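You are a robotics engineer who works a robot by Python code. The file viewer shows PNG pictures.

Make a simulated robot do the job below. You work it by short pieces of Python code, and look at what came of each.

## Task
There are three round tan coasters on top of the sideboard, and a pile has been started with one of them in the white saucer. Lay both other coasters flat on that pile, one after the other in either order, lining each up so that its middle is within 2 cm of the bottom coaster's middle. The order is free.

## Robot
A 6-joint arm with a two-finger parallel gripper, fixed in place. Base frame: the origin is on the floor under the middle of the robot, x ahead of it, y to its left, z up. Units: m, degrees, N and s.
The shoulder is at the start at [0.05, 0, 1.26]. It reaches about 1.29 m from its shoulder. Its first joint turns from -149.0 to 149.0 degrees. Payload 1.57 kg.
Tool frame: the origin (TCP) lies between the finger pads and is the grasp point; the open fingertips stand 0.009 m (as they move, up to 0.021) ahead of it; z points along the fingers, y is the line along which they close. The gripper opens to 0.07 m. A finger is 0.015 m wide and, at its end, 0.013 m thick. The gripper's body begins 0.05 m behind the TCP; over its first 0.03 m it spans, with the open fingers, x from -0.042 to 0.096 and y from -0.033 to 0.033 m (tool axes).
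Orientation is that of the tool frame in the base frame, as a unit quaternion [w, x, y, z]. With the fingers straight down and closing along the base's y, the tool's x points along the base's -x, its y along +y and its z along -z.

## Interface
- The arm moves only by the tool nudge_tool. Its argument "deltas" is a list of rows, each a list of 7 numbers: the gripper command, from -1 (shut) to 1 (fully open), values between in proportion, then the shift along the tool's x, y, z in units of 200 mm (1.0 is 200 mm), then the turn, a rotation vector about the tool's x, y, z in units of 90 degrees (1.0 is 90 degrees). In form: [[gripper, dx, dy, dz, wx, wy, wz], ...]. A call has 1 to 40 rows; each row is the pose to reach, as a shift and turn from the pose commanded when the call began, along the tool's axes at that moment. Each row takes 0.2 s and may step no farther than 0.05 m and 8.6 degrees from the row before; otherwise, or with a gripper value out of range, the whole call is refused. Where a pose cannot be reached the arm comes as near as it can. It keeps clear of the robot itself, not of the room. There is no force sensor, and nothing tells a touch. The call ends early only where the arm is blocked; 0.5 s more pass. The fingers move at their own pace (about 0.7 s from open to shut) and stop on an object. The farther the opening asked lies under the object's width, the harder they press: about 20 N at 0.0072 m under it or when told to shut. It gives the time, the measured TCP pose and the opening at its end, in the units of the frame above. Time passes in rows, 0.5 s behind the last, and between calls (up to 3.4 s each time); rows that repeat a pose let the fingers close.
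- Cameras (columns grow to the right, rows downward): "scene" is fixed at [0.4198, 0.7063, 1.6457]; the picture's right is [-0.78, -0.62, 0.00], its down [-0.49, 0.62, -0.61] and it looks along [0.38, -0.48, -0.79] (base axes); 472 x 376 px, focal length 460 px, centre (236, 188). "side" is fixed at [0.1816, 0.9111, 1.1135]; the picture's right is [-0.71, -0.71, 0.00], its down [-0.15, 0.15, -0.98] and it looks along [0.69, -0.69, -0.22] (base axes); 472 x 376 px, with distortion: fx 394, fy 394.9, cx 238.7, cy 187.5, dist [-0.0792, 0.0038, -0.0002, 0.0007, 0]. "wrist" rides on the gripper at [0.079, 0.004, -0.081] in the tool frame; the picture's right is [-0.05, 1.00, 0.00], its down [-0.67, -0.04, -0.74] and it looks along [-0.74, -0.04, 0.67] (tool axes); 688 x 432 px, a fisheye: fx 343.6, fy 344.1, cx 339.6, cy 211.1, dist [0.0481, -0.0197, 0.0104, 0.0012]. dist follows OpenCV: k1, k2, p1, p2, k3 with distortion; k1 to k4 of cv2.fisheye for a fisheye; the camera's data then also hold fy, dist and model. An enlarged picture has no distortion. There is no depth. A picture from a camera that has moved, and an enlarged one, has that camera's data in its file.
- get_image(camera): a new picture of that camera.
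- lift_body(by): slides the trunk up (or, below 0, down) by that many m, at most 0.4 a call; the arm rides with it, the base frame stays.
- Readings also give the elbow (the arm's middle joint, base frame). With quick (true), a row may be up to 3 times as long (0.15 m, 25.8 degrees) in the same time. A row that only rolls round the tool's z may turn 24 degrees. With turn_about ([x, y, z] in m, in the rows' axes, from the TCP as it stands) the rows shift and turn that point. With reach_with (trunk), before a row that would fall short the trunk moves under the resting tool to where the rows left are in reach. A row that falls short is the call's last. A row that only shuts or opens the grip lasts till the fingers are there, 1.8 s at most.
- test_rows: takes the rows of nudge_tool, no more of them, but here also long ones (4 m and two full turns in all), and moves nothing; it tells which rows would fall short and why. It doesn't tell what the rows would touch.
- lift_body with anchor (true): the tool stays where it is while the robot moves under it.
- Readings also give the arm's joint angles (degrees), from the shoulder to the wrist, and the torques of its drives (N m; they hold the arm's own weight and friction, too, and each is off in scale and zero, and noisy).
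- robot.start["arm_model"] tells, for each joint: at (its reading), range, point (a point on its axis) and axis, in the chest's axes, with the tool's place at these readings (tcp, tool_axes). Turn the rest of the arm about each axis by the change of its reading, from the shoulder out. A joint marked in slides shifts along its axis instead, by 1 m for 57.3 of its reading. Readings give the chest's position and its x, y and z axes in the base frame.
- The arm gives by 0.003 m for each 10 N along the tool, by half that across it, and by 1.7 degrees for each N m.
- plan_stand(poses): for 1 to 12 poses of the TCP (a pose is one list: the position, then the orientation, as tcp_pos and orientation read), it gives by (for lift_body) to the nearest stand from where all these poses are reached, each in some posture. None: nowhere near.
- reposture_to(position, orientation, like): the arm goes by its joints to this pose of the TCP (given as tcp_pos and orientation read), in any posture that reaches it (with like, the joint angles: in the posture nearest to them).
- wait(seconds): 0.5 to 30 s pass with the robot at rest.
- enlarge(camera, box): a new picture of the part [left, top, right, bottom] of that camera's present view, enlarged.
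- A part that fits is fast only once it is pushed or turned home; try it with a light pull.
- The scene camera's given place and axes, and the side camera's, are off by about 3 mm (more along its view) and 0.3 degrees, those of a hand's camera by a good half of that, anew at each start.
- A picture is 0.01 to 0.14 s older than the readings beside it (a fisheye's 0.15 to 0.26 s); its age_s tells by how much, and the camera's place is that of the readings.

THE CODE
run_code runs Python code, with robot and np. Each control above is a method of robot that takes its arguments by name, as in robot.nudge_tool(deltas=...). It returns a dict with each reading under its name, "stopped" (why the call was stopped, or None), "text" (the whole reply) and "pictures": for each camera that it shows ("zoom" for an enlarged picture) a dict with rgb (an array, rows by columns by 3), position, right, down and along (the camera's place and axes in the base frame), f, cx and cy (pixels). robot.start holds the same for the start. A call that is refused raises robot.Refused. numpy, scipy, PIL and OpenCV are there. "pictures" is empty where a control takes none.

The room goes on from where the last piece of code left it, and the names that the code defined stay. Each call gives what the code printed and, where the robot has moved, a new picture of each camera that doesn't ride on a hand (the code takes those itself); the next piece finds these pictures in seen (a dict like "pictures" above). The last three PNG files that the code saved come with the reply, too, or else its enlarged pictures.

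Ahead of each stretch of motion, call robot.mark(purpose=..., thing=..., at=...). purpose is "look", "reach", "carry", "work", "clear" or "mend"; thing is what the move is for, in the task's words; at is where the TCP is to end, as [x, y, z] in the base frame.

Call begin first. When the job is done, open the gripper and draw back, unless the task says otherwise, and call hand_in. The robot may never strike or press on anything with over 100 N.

Request:
begin()

```text
The code runs in /workdir/runs/start0.
t: 0.0
tcp_pos: [0.6722, -0.06, 1.0729]
orientation: [0.001, 0.0, 1.0, 0.0]
gripper_width: 0.0696
joint angles: [5.4, 0.0, 4.2, 4.2, 0.0, -90.0, -5.4]
joint torques: [-0.02, 0.09, 0.0, 0.28, 0.02, 0.01, 0.0]
elbow: [0.5703, -0.0507, 1.2594]
trunk travel left (down, up): [-0.755, 0.215]
chest position: [0.0003, 0.0002, 1.2593]
chest axes: [[1.0, 0.0, 0.0001], [0.0, 1.0, 0.0], [-0.0001, 0.0, 1.0]]
at 0 s; pictures: scene, side
```

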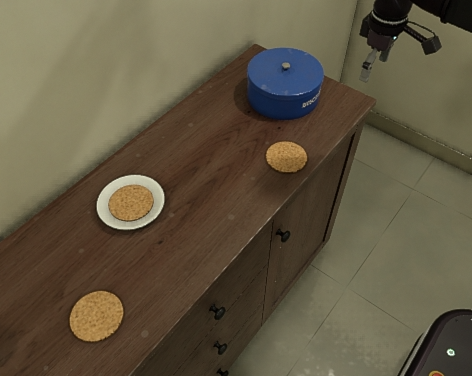

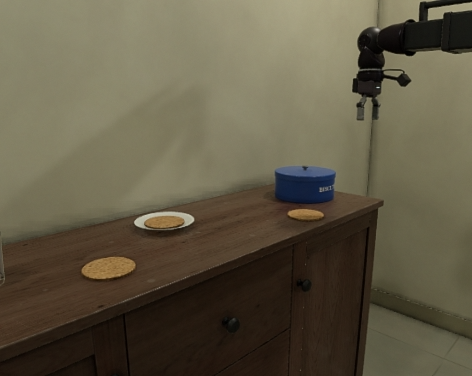

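```python
import numpy as np, cv2, json
from PIL import Image
print({k:(v if k!='pictures' else list(v)) for k,v in robot.start.items()})
for k,p in robot.start['pictures'].items(): print(k,{a:b for a,b in p.items() if a!='rgb'})
r1=robot.enlarge(camera='scene',box=[247,125,327,189])
r2=robot.enlarge(camera='scene',box=[90,168,170,232])
r3=robot.enlarge(camera='scene',box=[56,283,136,347])
print(r1['text'])
print({a:b for a,b in r1['pictures']['zoom'].items() if a!='rgb'}, r1['pictures']['zoom']['rgb'].shape)
```

```text
{'stopped': None, 'text': 't: 0.0\ntcp_pos: [0.6722, -0.06, 1.0729]\norientation: [0.001, 0.0, 1.0, 0.0]\ngripper_width: 0.0696\njoint angles: [5.4, 0.0, 4.2, 4.2, 0.0, -90.0, -5.4]\njoint torques: [-0.02, 0.09, 0.0, 0.28, 0.02, 0.01, 0.0]\nelbow: [0.5703, -0.0507, 1.2594]\ntrunk travel left (down, up): [-0.755, 0.215]\nchest position: [0.0003, 0.0002, 1.2593]\nchest axes: [[1.0, 0.0, 0.0001], [0.0, 1.0, 0.0], [-0.0001, 0.0, 1.0]]', 't': 0.0, 'tcp_pos': [0.6722, -0.06, 1.0729], 'orientation': [0.001, 0.0, 1.0, 0.0], 'gripper_width': 0.0696, 'joint angles': [5.4, 0.0, 4.2, 4.2, 0.0, -90.0, -5.4], 'joint torques': [-0.02, 0.09, 0.0, 0.28, 0.02, 0.01, 0.0], 'elbow': [0.5703, -0.0507, 1.2594], 'trunk travel left (down, up)': [-0.755, 0.215], 'chest position': [0.0003, 0.0002, 1.2593], 'chest axes': [[1.0, 0.0, 0.0001], [0.0, 1.0, 0.0], [-0.0001, 0.0, 1.0]], 'pictures': ['scene', 'wrist', 'side'], 'arm_model': {'at': [5.4, 0.01, 4.15, 4.15, -0.02, -89.95, -5.39], 'range': [[-147.0, 147.0], [0.0, 0.0], [0.0, 18.0], [0.0, 18.0], [-164.0, 164.0], [-115.0, 115.0], [-172.0, 172.0]], 'point': [[0.0501, 0.0, -0.1098], [0.0501, 0.0, 0.0002], [0.4806, -0.0407, 0.0001], [0.5727, -0.0495, 0.0001], [0.5727, -0.0495, 0.0001], [0.6723, -0.0589, 0.0001], [0.6723, -0.0589,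 -0.0649]], 'axis': [[-0.0001, 0.0, -1.0], [0.0, 0.0, 0.0], [0.9956, -0.0942, -0.0001], [0.9956, -0.0942, -0.0001], [0.9956, -0.0942, -0.0001], [-0.0942, -0.9956, 0.0003], [0.0008, -0.0004, -1.0]], 'slides': [False, False, True, True, False, False, False], 'tcp': [0.6724, -0.0589, -0.186], 'tool_axes': [[-1.0, 0.0002, -0.0008], [0.0002, 1.0, -0.0004], [0.0008, -0.0004, -1.0]]}}
scene {'position': array([0.4198, 0.7063, 1.6457]), 'right': array([-0.7846, -0.62  ,  0.    ]), 'down': array([-0.489 ,  0.6189, -0.6147]), 'along': array([ 0.3811, -0.4823, -0.7888]), 'f': 460.4, 'cx': 236.0, 'cy': 188.0, 'age_s': 0.1}
wrist {'position': array([ 0.5922, -0.0559,  1.1542]), 'right': array([ 5.360e-02,  9.986e-01, -5.000e-04]), 'down': array([ 0.6669, -0.0354,  0.7444]), 'along': array([ 0.7433, -0.0403, -0.6678]), 'f': 343.6, 'cx': 339.6, 'cy': 211.1, 'fy': 344.1, 'dist': array([ 0.0481, -0.0197,  0.0104,  0.0012]), 'model': 'fisheye', 'age_s': 0.232}
side {'position': array([0.1816, 0.9111, 1.1135]), 'right': array([-0.7086, -0.7056,  0.    ]), 'down': array([-0.1519,  0.1526, -0.9765]), 'along': array([ 0.689 , -0.692 , -0.2153]), 'f': 394.0, 'cx': 238.7, 'cy': 187.5, 'fy': 394.9, 'dist': array([-0.0792,  0.0038, -0.0002,  0.0007,  0.    ]), 'model': 'radial', 'age_s': 0.12}
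5.88 times; it has an f, cx and cy of its own
{'position': array([0.4198, 0.7063, 1.6457]), 'right': array([-0.7846, -0.62  ,  0.    ]), 'down': array([-0.489 ,  0.6189, -0.6147]), 'along': array([ 0.3811, -0.4823, -0.7888]), 'f': 2705.0, 'cx': -63.6, 'cy': 370.1, 'age_s': 0.1} (376, 472, 3)
at 0 s; pictures: 002_zoom.png, 003_zoom.png, 004_zoom.png
```

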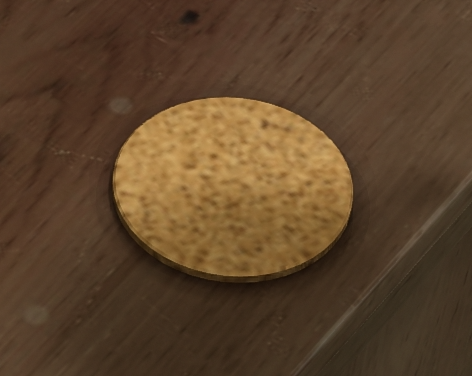

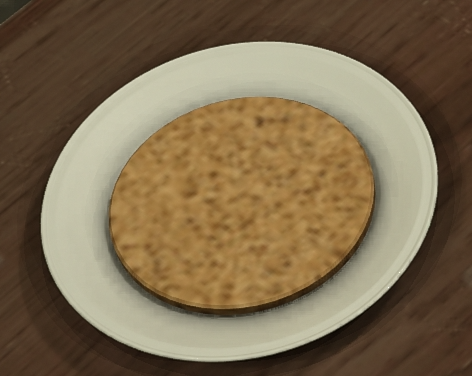

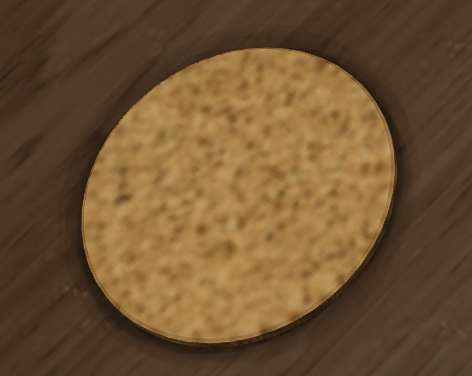

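```python
s1=robot.enlarge(camera='side',box=[266,183,346,247])
s2=robot.enlarge(camera='side',box=[124,190,204,254])
s3=robot.enlarge(camera='side',box=[68,236,148,300])
for s in (s1,s2,s3): print({a:b for a,b in s['pictures']['zoom'].items() if a!='rgb'})
```

```text
{'position': array([0.1816, 0.9111, 1.1135]), 'right': array([-0.7086, -0.7056,  0.    ]), 'down': array([-0.1519,  0.1526, -0.9765]), 'along': array([ 0.689 , -0.692 , -0.2153]), 'f': 2303.2, 'cx': -159.7, 'cy': 26.4, 'age_s': 0.12}
{'position': array([0.1816, 0.9111, 1.1135]), 'right': array([-0.7086, -0.7056,  0.    ]), 'down': array([-0.1519,  0.1526, -0.9765]), 'along': array([ 0.689 , -0.692 , -0.2153]), 'f': 2293.9, 'cx': 674.3, 'cy': -14.3, 'age_s': 0.12}
{'position': array([0.1816, 0.9111, 1.1135]), 'right': array([-0.7086, -0.7056,  0.    ]), 'down': array([-0.1519,  0.1526, -0.9765]), 'along': array([ 0.689 , -0.692 , -0.2153]), 'f': 2228.0, 'cx': 988.0, 'cy': -274.5, 'age_s': 0.12}
at 0 s; pictures: 005_zoom.png, 006_zoom.png, 007_zoom.png
```

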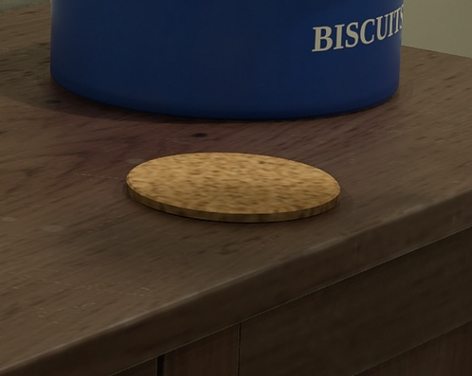

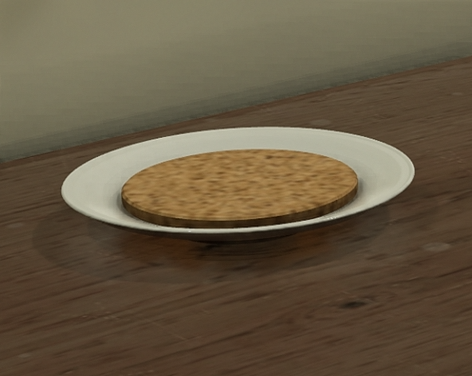

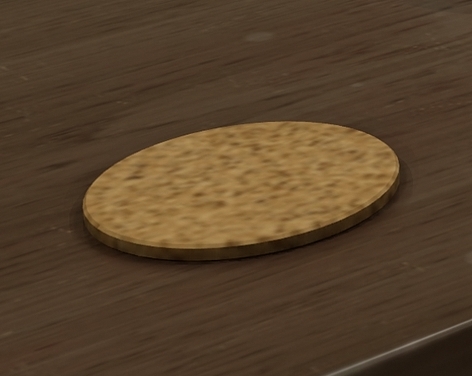

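```python
Image.fromarray(robot.start['pictures']['wrist']['rgb']).save('w0.png')
Image.fromarray(robot.start['pictures']['scene']['rgb']).resize((1416,1128),Image.LANCZOS).save('sc0.png')
Image.fromarray(robot.start['pictures']['side']['rgb']).resize((1416,1128),Image.LANCZOS).save('si0.png')
```

```text
at 0 s; pictures: w0.png, sc0.png, si0.png
```

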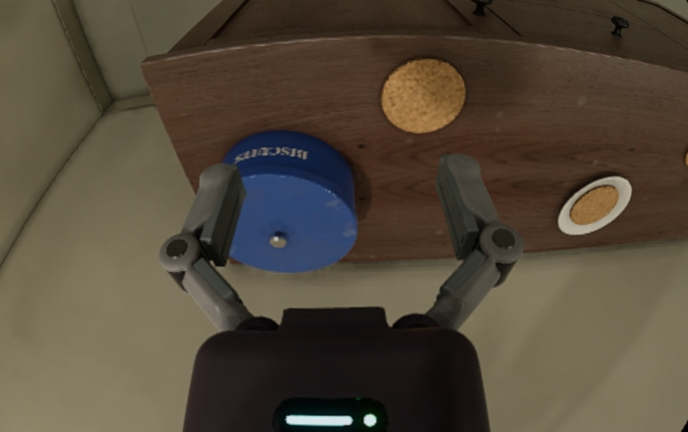

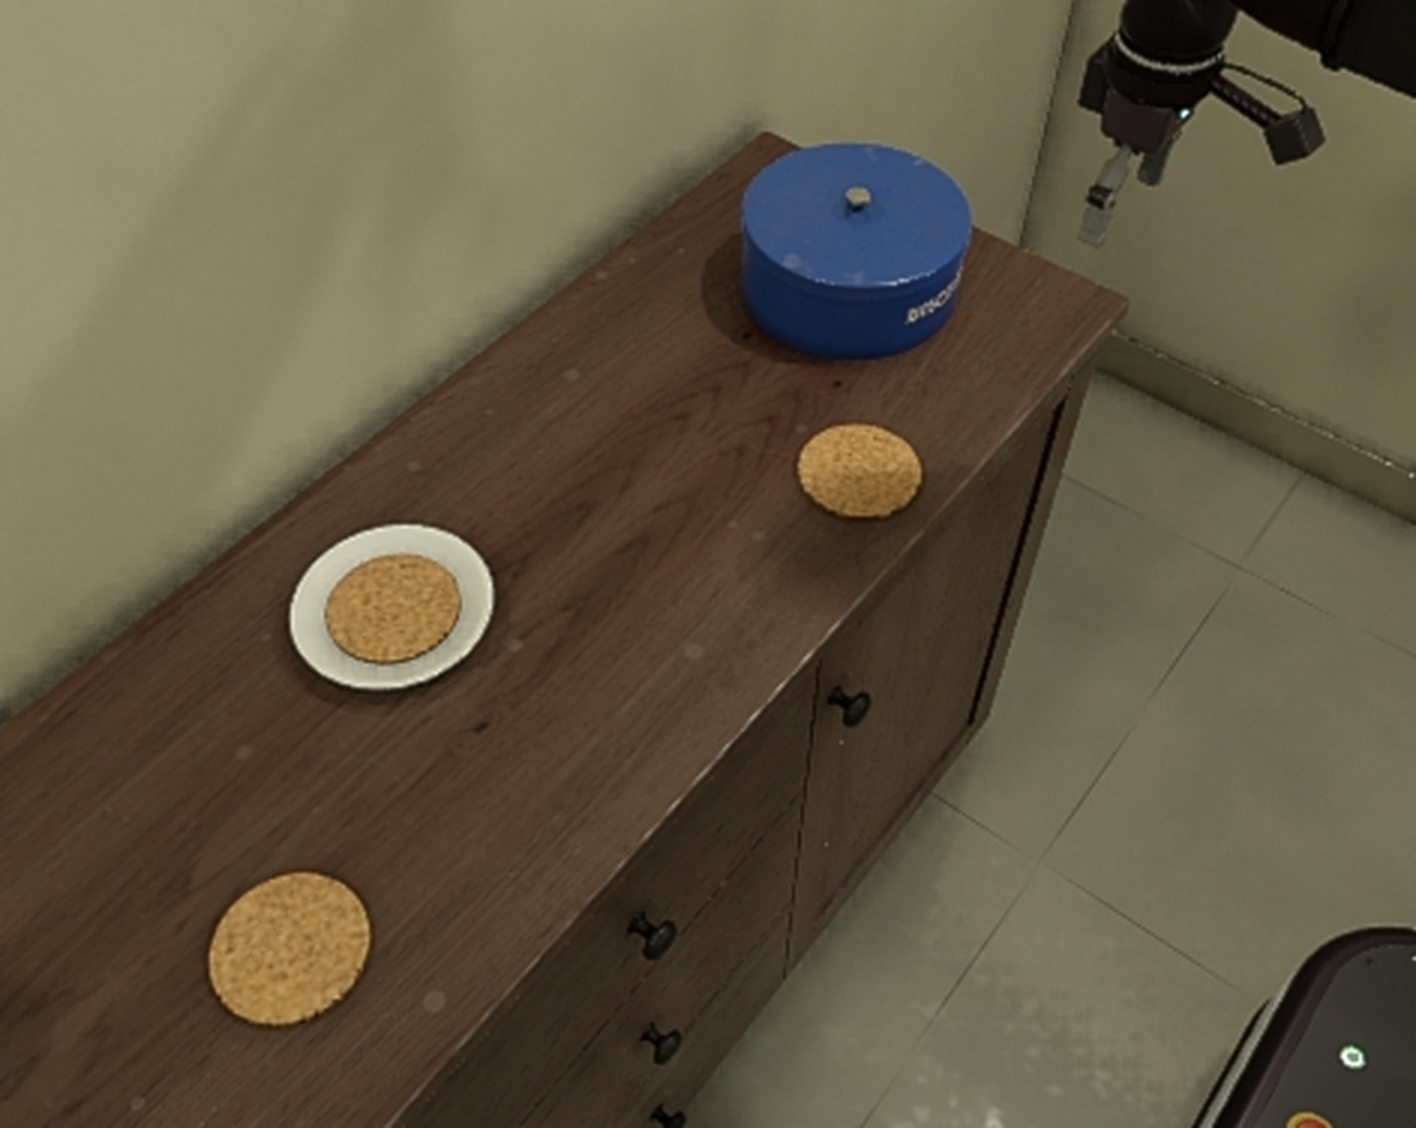

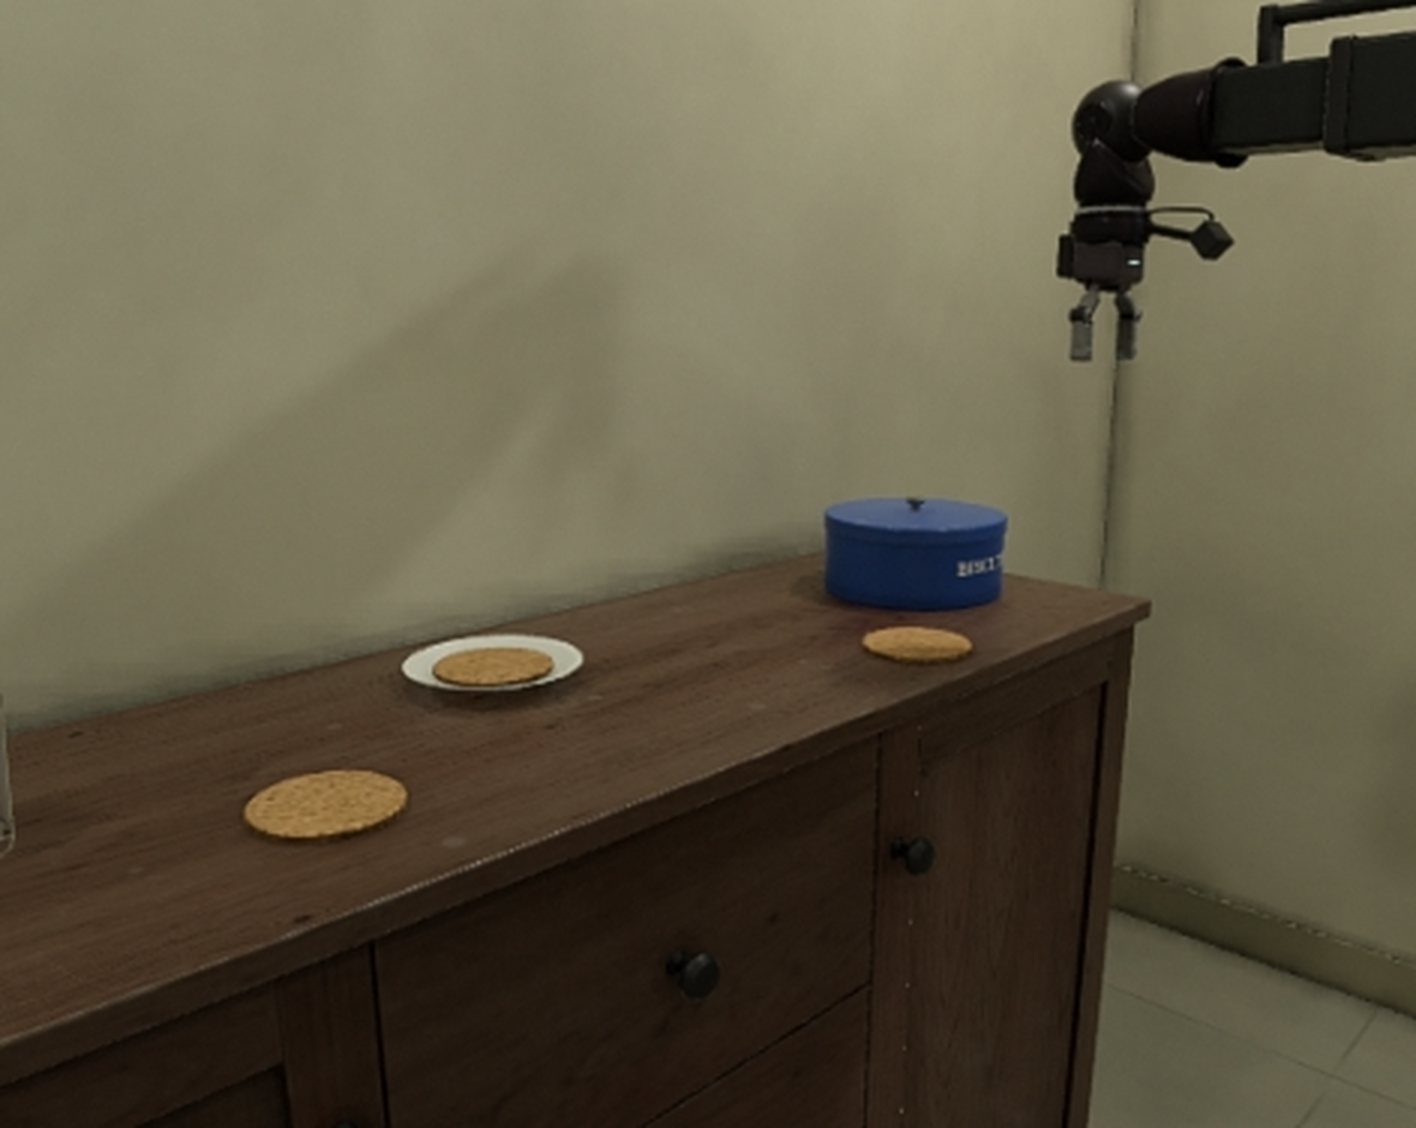

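```python
from scipy.optimize import least_squares
from scipy.spatial.transform import Rotation as R
def ray(p,uv):
    uv=np.atleast_2d(np.array(uv,float))
    m=p.get('model')
    K=np.array([[p['f'],0,p['cx']],[0,p.get('fy',p['f']),p['cy']],[0,0,1]])
    if m=='fisheye':
        n=cv2.fisheye.undistortPoints(uv.reshape(-1,1,2),K,np.array(p['dist'])).reshape(-1,2)
    elif m=='radial':
        n=cv2.undistortPoints(uv.reshape(-1,1,2),K,np.array(p['dist'])).reshape(-1,2)
    else:
        n=(uv-[p['cx'],p['cy']])/p['f']
    d=n[:,:1]*p['right']+n[:,1:]*p['down']+p['along']
    return d/np.linalg.norm(d,axis=1,keepdims=True)
def proj(p,X):
    X=np.atleast_2d(np.array(X,float))-p['position']
    c=np.stack([X@p['right'],X@p['down'],X@p['along']],1)
    m=p.get('model')
    K=np.array([[p['f'],0,p['cx']],[0,p.get('fy',p['f']),p['cy']],[0,0,1]])
    if m=='fisheye':
        return cv2.fisheye.projectPoints(c.reshape(-1,1,3),np.zeros(3),np.zeros(3),K,np.array(p['dist']))[0].reshape(-1,2)
    if m=='radial':
        return cv2.projectPoints(c.reshape(-1,1,3),np.zeros(3),np.zeros(3),K,np.array(p['dist']))[0].reshape(-1,2)
    return c[:,:2]/c[:,2:]*p['f']+[p['cx'],p['cy']]
def onz(p,uv,z):
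    d=ray(p,uv); return p['position']+d*((z-p['position'][2])/d[:,2:])
def tri(obs):
    A=np.zeros((3,3));b=np.zeros(3)
    for p,uv in obs:
        d=ray(p,uv)[0];M=np.eye(3)-np.outer(d,d);A+=M;b+=M@p['position']
    X=np.linalg.solve(A,b)
    return X,[np.linalg.norm(np.cross(X-p['position'],ray(p,uv)[0])) for p,uv in obs]
Z=lambda r:r['pictures']['zoom']
P0=robot.start['pictures']
def outline(p,thr=105,seed=None):
    im=cv2.GaussianBlur(p['rgb'],(0,0),0.7).astype(int)
    m=((im[...,0]>thr)&(im[...,0]-im[...,2]>45)).astype(np.uint8)
    m=cv2.morphologyEx(m,cv2.MORPH_CLOSE,np.ones((5,5),np.uint8))
    m=cv2.morphologyEx(m,cv2.MORPH_OPEN,np.ones((5,5),np.uint8))
    cs,_=cv2.findContours(m,cv2.RETR_EXTERNAL,cv2.CHAIN_APPROX_NONE)
    if seed is not None: cs=[c for c in cs if cv2.pointPolygonTest(c,(float(seed[0]),float(seed[1])),False)>=0]
    c=max(cs,key=cv2.contourArea)[:,0,:].astype(float)
    return c
def fitcirc(views,x0):
    def res(x):
        out=[]
        for p,c in views:
            Q=onz(p,c,x[2]); n=Q[:,:2]-x[:2]; rr=np.linalg.norm(n,axis=1)
            Q2=np.c_[x[:2]+n/rr[:,None]*x[3],np.full(len(Q),x[2])]
            # pixel dist along local normal
            t=np.c_[-n[:,1],n[:,0],0*rr]/rr[:,None]
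            a=proj(p,Q2);b=proj(p,Q2+t*1e-4);tt=b-a;tt/=np.linalg.norm(tt,axis=1,keepdims=True)
            e=c-a; out.append(e[:,0]*tt[:,1]-e[:,1]*tt[:,0])
        return np.concatenate(out)
    s=least_squares(res,x0,loss='soft_l1',x_scale=0.001)
    return s.x,np.sqrt(np.mean(res(s.x)**2))
ims=[]
for name,a,b in (('A',r1,s1),('S',r2,s2),('B',r3,s3)):
    ca,cb=outline(Z(a)),outline(Z(b))
    X,e=tri([(Z(a),ca.mean(0)),(Z(b),cb.mean(0))])
    x,rm=fitcirc([(Z(a),ca),(Z(b),cb)],[*X,0.047])
    print(name,X,e,x,rm)
    row=[]
    for p,c in ((Z(a),ca),(Z(b),cb)):
        im=p['rgb'].copy()
        th=np.linspace(0,2*np.pi,90)
        for u in proj(p,np.c_[x[0]+x[3]*np.cos(th),x[1]+x[3]*np.sin(th),0*th+x[2]]): cv2.circle(im,tuple(np.round(u).astype(int)),1,(0,255,255),-1)
        row.append(im)
    ims.append(np.hstack(row))
Image.fromarray(np.vstack(ims)).save('fit.png')
```

```text
A [0.78761269 0.04154805 0.80798237] [np.float64(0.0007373336473472649), np.float64(0.0007373336473469455)] [0.7886186  0.04140259 0.80860677 0.04949087] 0.7685017379538609
S [0.97657792 0.37740592 0.81953731] [np.float64(0.0005701317542456604), np.float64(0.0005701317542455616)] [0.97765445 0.37664312 0.8199025  0.04948254] 0.8998685074920328
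B [0.84171545 0.59937222 0.80663895] [np.float64(0.0005182031002873369), np.float64(0.0005182031002873109)] [0.8426262  0.59836645 0.80746473 0.04957227] 1.2572459409827235
at 0 s; pictures: fit.png
```

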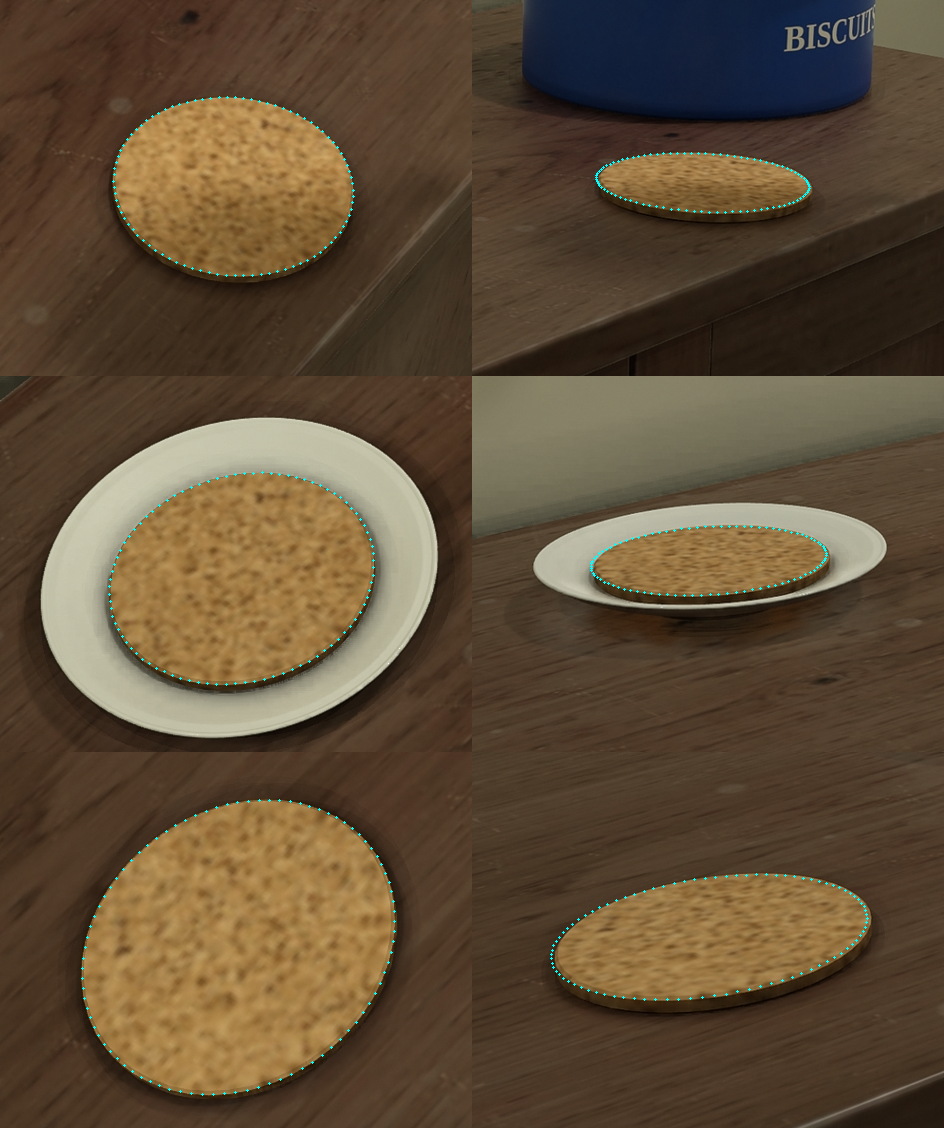

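```python
g1=robot.enlarge(camera='side',box=[325,20,455,124])
g2=robot.enlarge(camera='scene',box=[345,0,455,88])
g3=robot.enlarge(camera='side',box=[330,70,410,134])
```

```text
at 0 s; pictures: 008_zoom.png, 009_zoom.png, 010_zoom.png
```

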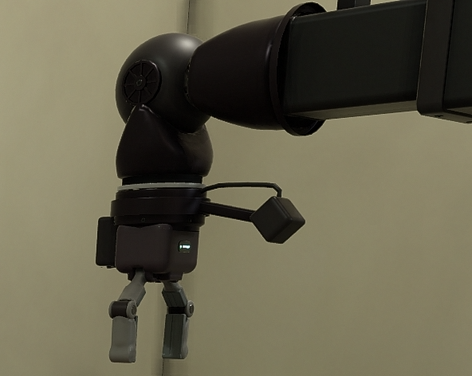

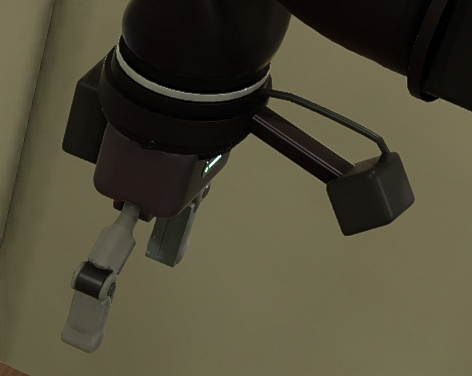

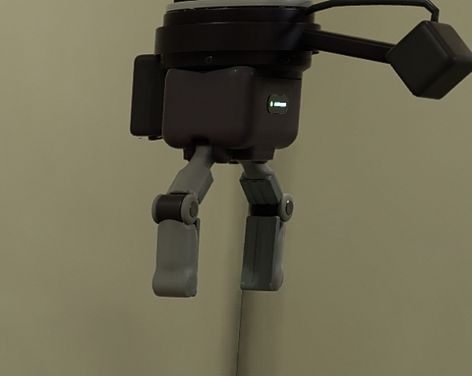

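```python
e1=robot.enlarge(camera='side',box=[330,175,410,239])
e2=robot.enlarge(camera='scene',box=[320,75,400,139])
e3=robot.enlarge(camera='side',box=[60,270,180,366])
```

```text
at 0 s; pictures: 011_zoom.png, 012_zoom.png, 013_zoom.png
```

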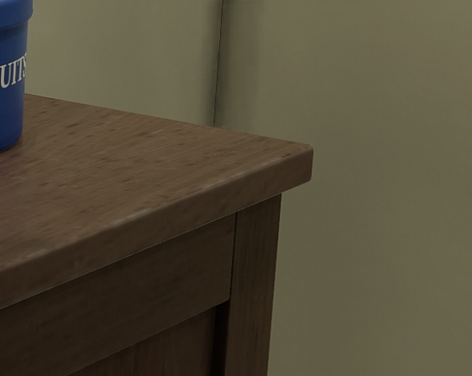

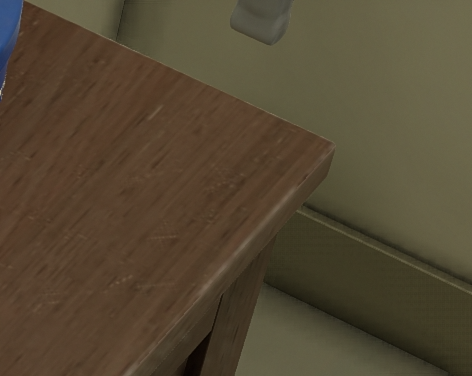

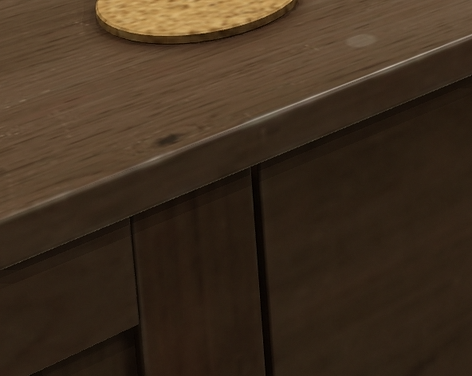

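```python
np.set_printoptions(precision=4,suppress=True,linewidth=150)
print('corner',tri([(Z(e1),(312,148)),(Z(e2),(334,146))]))
zt=0.8025
print('edge side',onz(Z(e3),[(0,220),(160,158),(300,102),(470,37)],zt-0.001))
print('edge side',onz(Z(s1),[(0,368),(110,326)],zt-0.001))
print('edge side',onz(Z(e1),[(40,256),(200,188),(300,152)],zt-0.001))
print('edge scene',onz(Z(r1),[(300,370),(400,255),(470,185)],zt-0.001))
print('edge scene',onz(P0['scene'],np.array([(390,1120),(600,875),(750,718),(1080,358)])/3,zt-0.001))
print('back edge',onz(P0['scene'],np.array([(0,722),(300,500),(760,132)])/3,zt))
# spots on the table
print('spot',tri([(Z(e3),(360,41)),(P0['scene'],(434/3,1001/3))]))
print('knot',tri([(Z(s1),(200,134)),(Z(r1),(189,17))]))
print('knot2',tri([(Z(s2),(355,304)),(P0['scene'],(480/3,727/3))]))
# saucer rim
def outlineW(p):
    im=cv2.GaussianBlur(p['rgb'],(0,0),0.7).astype(int)
    m=((im[...,1]>125)&(im[...,2]>105)).astype(np.uint8)
    m=cv2.morphologyEx(m,cv2.MORPH_CLOSE,np.ones((9,9),np.uint8))
    cs,_=cv2.findContours(m,cv2.RETR_EXTERNAL,cv2.CHAIN_APPROX_NONE)
    c=max(cs,key=cv2.contourArea)
    return cv2.convexHull(c)[:,0,:].astype(float)
print('rim',fitcirc([(Z(r2),outlineW(Z(r2))),(Z(s2),outlineW(Z(s2)))],[0.977,0.377,0.82,0.07]))
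# thickness
for p,top,bot in ((Z(s3),(200,249),(200,261)),(Z(s1),(240,213),(240,222))):
    Q=onz(p,top,0.808)[0]; d=ray(p,bot)[0]; t=np.linalg.norm((Q-p['position'])[:2])/np.linalg.norm(d[:2]); print('thick',Q[2]-(p['position']+t*d)[2])
# fingertips
print('tip L',tri([(Z(g3),(176,296)),(Z(g2),(79,347))]))
print('tip R',tri([(Z(g3),(261,290)),(Z(g2),(163,258))]))
print('tin knob',tri([(P0['scene'],(857/3,196/3)),(P0['side'],(914/3,501/3))]))
```

```text
corner (array([ 0.7151, -0.289 ,  0.8009]), [np.float64(0.0006637306752072916), np.float64(0.0006637306752071057)])
edge side [[0.7136 0.7442 0.8015]
 [0.7133 0.6813 0.8015]
 [0.7144 0.6166 0.8015]
 [0.7134 0.5253 0.8015]]
edge side [[0.7164 0.2888 0.8015]
 [0.7159 0.2232 0.8015]]
edge side [[ 0.712   0.0013  0.8015]
 [ 0.7172 -0.1644  0.8015]
 [ 0.7144 -0.274   0.8015]]
edge scene [[ 0.7148  0.1009  0.8015]
 [ 0.7158  0.0256  0.8015]
 [ 0.7135 -0.0251  0.8015]]
edge scene [[ 0.7171  0.6326  0.8015]
 [ 0.7224  0.4382  0.8015]
 [ 0.7179  0.2808  0.8015]
 [ 0.7137 -0.1918  0.8015]]
back edge [[ 1.1337  0.6143  0.8025]
 [ 1.1246  0.3427  0.8025]
 [ 1.1329 -0.282   0.8025]]
spot (array([0.7475, 0.5655, 0.8015]), [np.float64(0.0005457247341692122), np.float64(0.0005457247341694264)])
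knot (array([ 0.8608, -0.0325,  0.8035]), [np.float64(0.0010191229882598964), np.float64(0.0010191229882598677)])
knot2 (array([0.8622, 0.4047, 0.8025]), [np.float64(0.0015513384606000587), np.float64(0.0015513384605997775)])
rim (array([0.9777, 0.3764, 0.8228, 0.0743]), np.float64(1.1406257286991863))
thick 0.0039509616722372964
thick 0.004222558081213301
tip L (array([ 0.6676, -0.0089,  1.0667]), [np.float64(0.0012852756648942091), np.float64(0.0012852756648942343)])
tip R (array([ 0.6684, -0.0918,  1.0667]), [np.float64(0.0009696461942299774), np.float64(0.0009696461942299785)])
tin knob (array([ 0.9278, -0.1446,  0.9012]), [np.float64(0.0004297487705467831), np.float64(0.00042974877054706645)])
at 0 s; pictures: none, as the robot has not moved
```

```python
def q2R(q): return R.from_quat([q[1],q[2],q[3],q[0]])
def R2q(r):
    x=r.as_quat(); return [float(x[3]),float(x[0]),float(x[1]),float(x[2])]
cmdP=np.array(robot.start['tcp_pos']); cmdR=q2R(robot.start['orientation'])
def rows_for(poses,P=None,Rr=None):
    P=cmdP if P is None else P; Rr=cmdR if Rr is None else Rr
    out=[]
    for g,p,r in poses:
        d=Rr.inv().apply(np.array(p)-P)/0.2
        w=(Rr.inv()*r).as_rotvec()/(np.pi/2)
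        out.append([float(g),*map(float,d),*map(float,w)])
    return out
for dz in (-0.02,-0.05,-0.1,-0.25,0.05):
    t=robot.test_rows(deltas=rows_for([(1,cmdP+[0,0,dz],cmdR)]))
    print(dz,t['text'])
t=robot.test_rows(deltas=rows_for([(1,cmdP+[0.01*i,0.005*i,-0.02*i],cmdR) for i in range(1,13)]))
print(t)
print(robot.plan_stand(poses=[[0.85,0.04,0.83,0,0,1,0]]))
```

```text
-0.02 would fall short: row 1 (row 1: the arm can't take that pose from this posture; short by 0.02 m and 0.0 degrees; no clear posture reaches the last pose from here; with reach_with the robot looks for a place from which the rows are in reach)
-0.05 would fall short: row 1 (row 1: the arm can't take that pose from this posture; short by 0.049 m and 0.0 degrees; the last pose is in reach with the trunk moved by -0.05 m; with reach_with the robot looks for a place from which the rows are in reach)
-0.1 would fall short: row 1 (row 1: the arm can't take that pose from this posture; short by 0.099 m and 0.0 degrees; the last pose is in reach with the trunk moved by -0.1 m; with reach_with the robot looks for a place from which the rows are in reach)
-0.25 would fall short: row 1 (row 1: the arm can't take that pose from this posture; short by 0.249 m and 0.0 degrees; the last pose is in reach with the trunk moved by -0.25 m; with reach_with the robot looks for a place from which the rows are in reach)
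0.05 would fall short: row 1 (row 1: the arm can't take that pose from this posture; short by 0.051 m and 0.0 degrees; the last pose is in reach with the trunk moved by 0.05 m; with reach_with the robot looks for a place from which the rows are in reach)
{'stopped': None, 'text': "would fall short: row 1, 2, 3, 4, 5, 6, 7, 8, 9, 10, 11, 12 (row 1: the arm can't take that pose from this posture; short by 0.022 m and 0.0 degrees; no clear posture reaches the last pose from here; with reach_with the robot looks for a place from which the rows are in reach)", 'would fall short': "row 1, 2, 3, 4, 5, 6, 7, 8, 9, 10, 11, 12 (row 1: the arm can't take that pose from this posture; short by 0.022 m and 0.0 degrees; no clear posture reaches the last pose from here; with reach_with the robot looks for a place from which the rows are in reach)", 'pictures': {}}
{'stopped': None, 'text': 'by: None', 'by': None, 'pictures': {}}
at 0 s; pictures: scene, side
```

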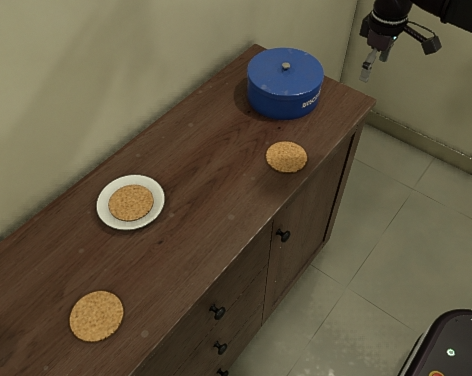

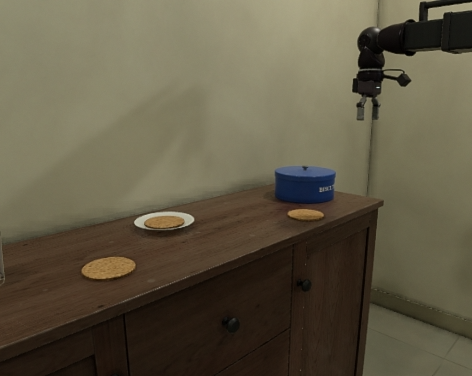

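```python
w1=robot.enlarge(camera='wrist',box=[350,20,500,150])
pw=Z(w1); print({a:b for a,b in pw.items() if a!='rgb'})
cw=outline(pw,thr=115)
def fitcirc_r(views,x0,r=0.0495,z=None):
    def res(y):
        x=[y[0],y[1],y[2] if z is None else z,r]
        out=[]
        for p,c in views:
            Q=onz(p,c,x[2]); out.append((np.linalg.norm(Q[:,:2]-x[:2],axis=1)-r)*1000)
        return np.concatenate(out)
    s=least_squares(res,x0,loss='soft_l1',x_scale=0.001)
    return s.x,np.sqrt(np.mean(res(s.x)**2))
print(fitcirc_r([(pw,cw)],[0.788,0.04,0.807]))
print(fitcirc_r([(pw,cw)],[0.788,0.04,0.807],z=0.807))
print(fitcirc([(pw,cw),(Z(s1),outline(Z(s1)))],[0.788,0.04,0.807,0.0495]))
print(fitcirc([(pw,cw),(Z(r1),outline(Z(r1)))],[0.788,0.04,0.807,0.0495]))
print('edge',onz(P0['wrist'],[(146,61),(250,44),(340,36),(420,35),(560,45),(660,63)],0.801))
```

```text
{'position': array([ 0.5922, -0.0559,  1.1542]), 'right': array([ 0.0536,  0.9986, -0.0005]), 'down': array([ 0.6669, -0.0354,  0.7444]), 'along': array([ 0.7433, -0.0403, -0.6678]), 'f': 1313.9, 'cx': -40.1, 'cy': 894.5, 'age_s': 0.232}
(array([0.7931, 0.0316, 0.8027]), np.float64(1.057931018522153))
(array([0.7908, 0.0304, 0.807 ]), np.float64(1.2784192945819484))
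(array([0.7915, 0.031 , 0.8055, 0.0492]), np.float64(3.8608640179718874))
(array([0.7955, 0.0328, 0.798 , 0.0502]), np.float64(4.139751131014465))
edge [[ 0.7149 -0.2864  0.801 ]
 [ 0.7157 -0.1579  0.801 ]
 [ 0.7155 -0.0623  0.801 ]
 [ 0.7158  0.0211  0.801 ]
 [ 0.7147  0.19    0.801 ]
 [ 0.7137  0.3644  0.801 ]]
at 0 s; pictures: 022_zoom.png
```

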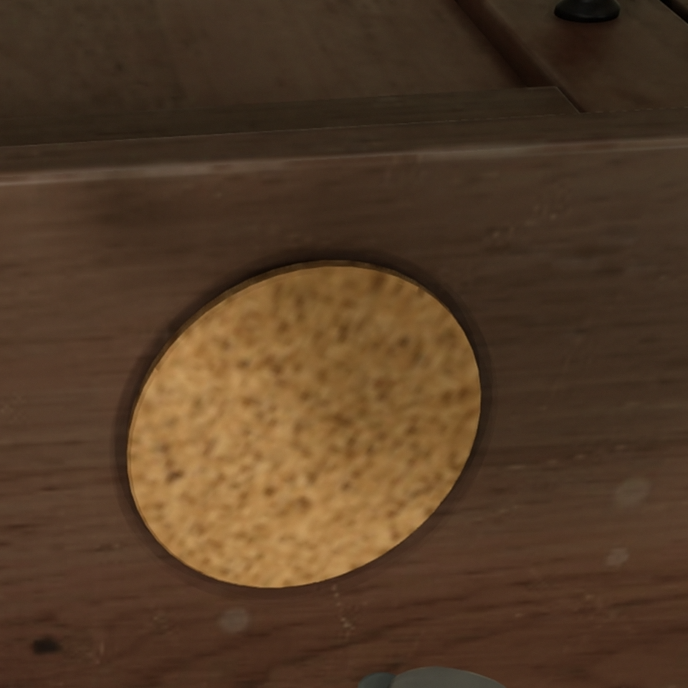

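```python
w2=robot.enlarge(camera='wrist',box=[545,160,645,250])
w3=robot.enlarge(camera='wrist',box=[150,150,290,290])
w4=robot.enlarge(camera='wrist',box=[410,145,550,285])
for w in (w2,w3,w4): print({a:b for a,b in Z(w).items() if a!='rgb'},Z(w)['rgb'].shape)
```

```text
{'position': array([ 0.5922, -0.0559,  1.1542]), 'right': array([ 0.0536,  0.9986, -0.0005]), 'down': array([ 0.6669, -0.0354,  0.7444]), 'along': array([ 0.7433, -0.0403, -0.6678]), 'f': 1344.9, 'cx': -899.1, 'cy': 375.7, 'age_s': 0.232} (688, 688, 3)
{'position': array([ 0.5922, -0.0559,  1.1542]), 'right': array([ 0.0536,  0.9986, -0.0005]), 'down': array([ 0.6669, -0.0354,  0.7444]), 'along': array([ 0.7433, -0.0403, -0.6678]), 'f': 1459.6, 'cx': 899.8, 'cy': 300.5, 'age_s': 0.232} (688, 688, 3)
{'position': array([ 0.5922, -0.0559,  1.1542]), 'right': array([ 0.0536,  0.9986, -0.0005]), 'down': array([ 0.6669, -0.0354,  0.7444]), 'along': array([ 0.7433, -0.0403, -0.6678]), 'f': 1397.4, 'cx': -289.8, 'cy': 325.4, 'age_s': 0.232} (688, 688, 3)
at 0 s; pictures: 023_zoom.png, 024_zoom.png, 025_zoom.png
```

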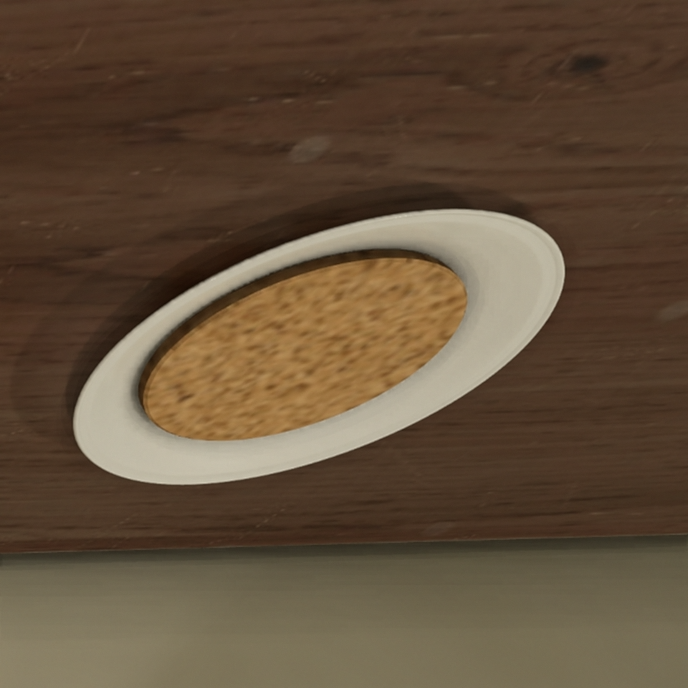

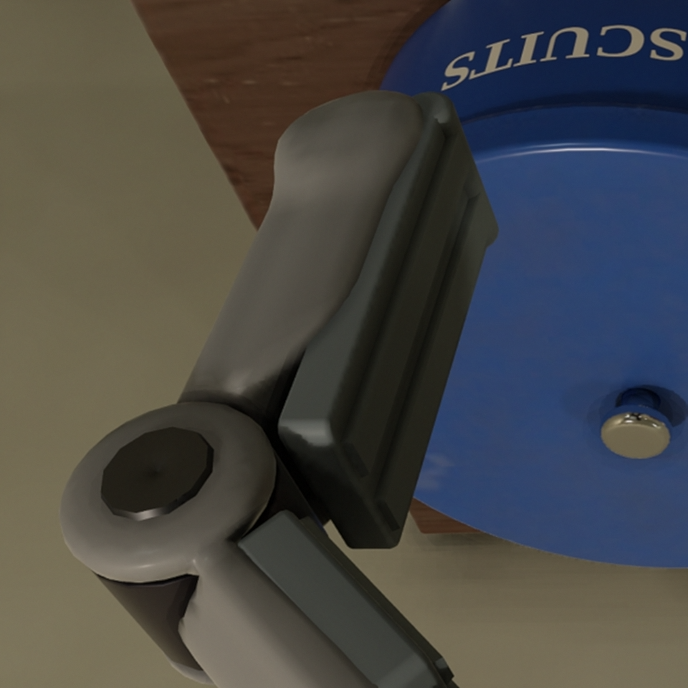

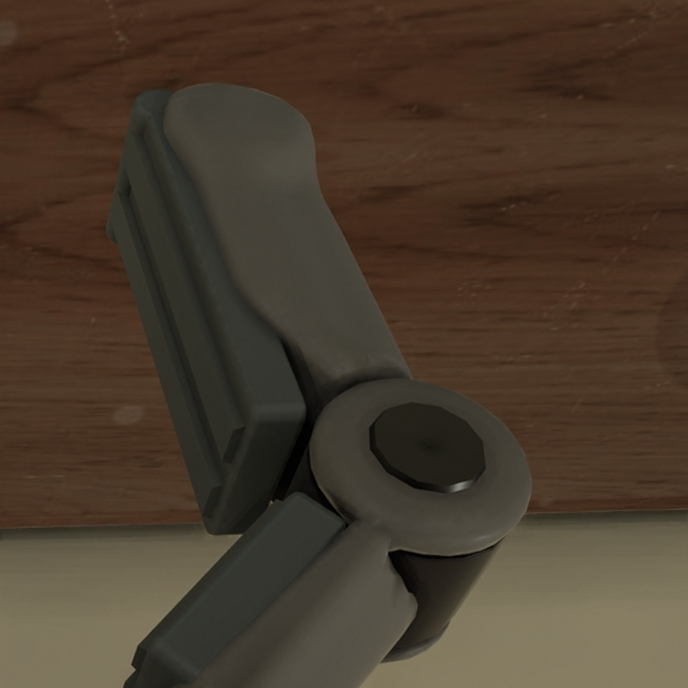

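```python
w5=robot.enlarge(camera='wrist',box=[115,30,195,100])
g4=robot.enlarge(camera='scene',box=[335,26,415,90])
Image.fromarray(Z(w5)['rgb']).save('a.png')
Image.fromarray(Z(g4)['rgb']).resize((944,752),Image.BICUBIC).save('b.png')
Image.fromarray(Z(g3)['rgb']).resize((944,752),Image.BICUBIC).save('c.png')
```

```text
at 0 s; pictures: a.png, b.png, c.png
```

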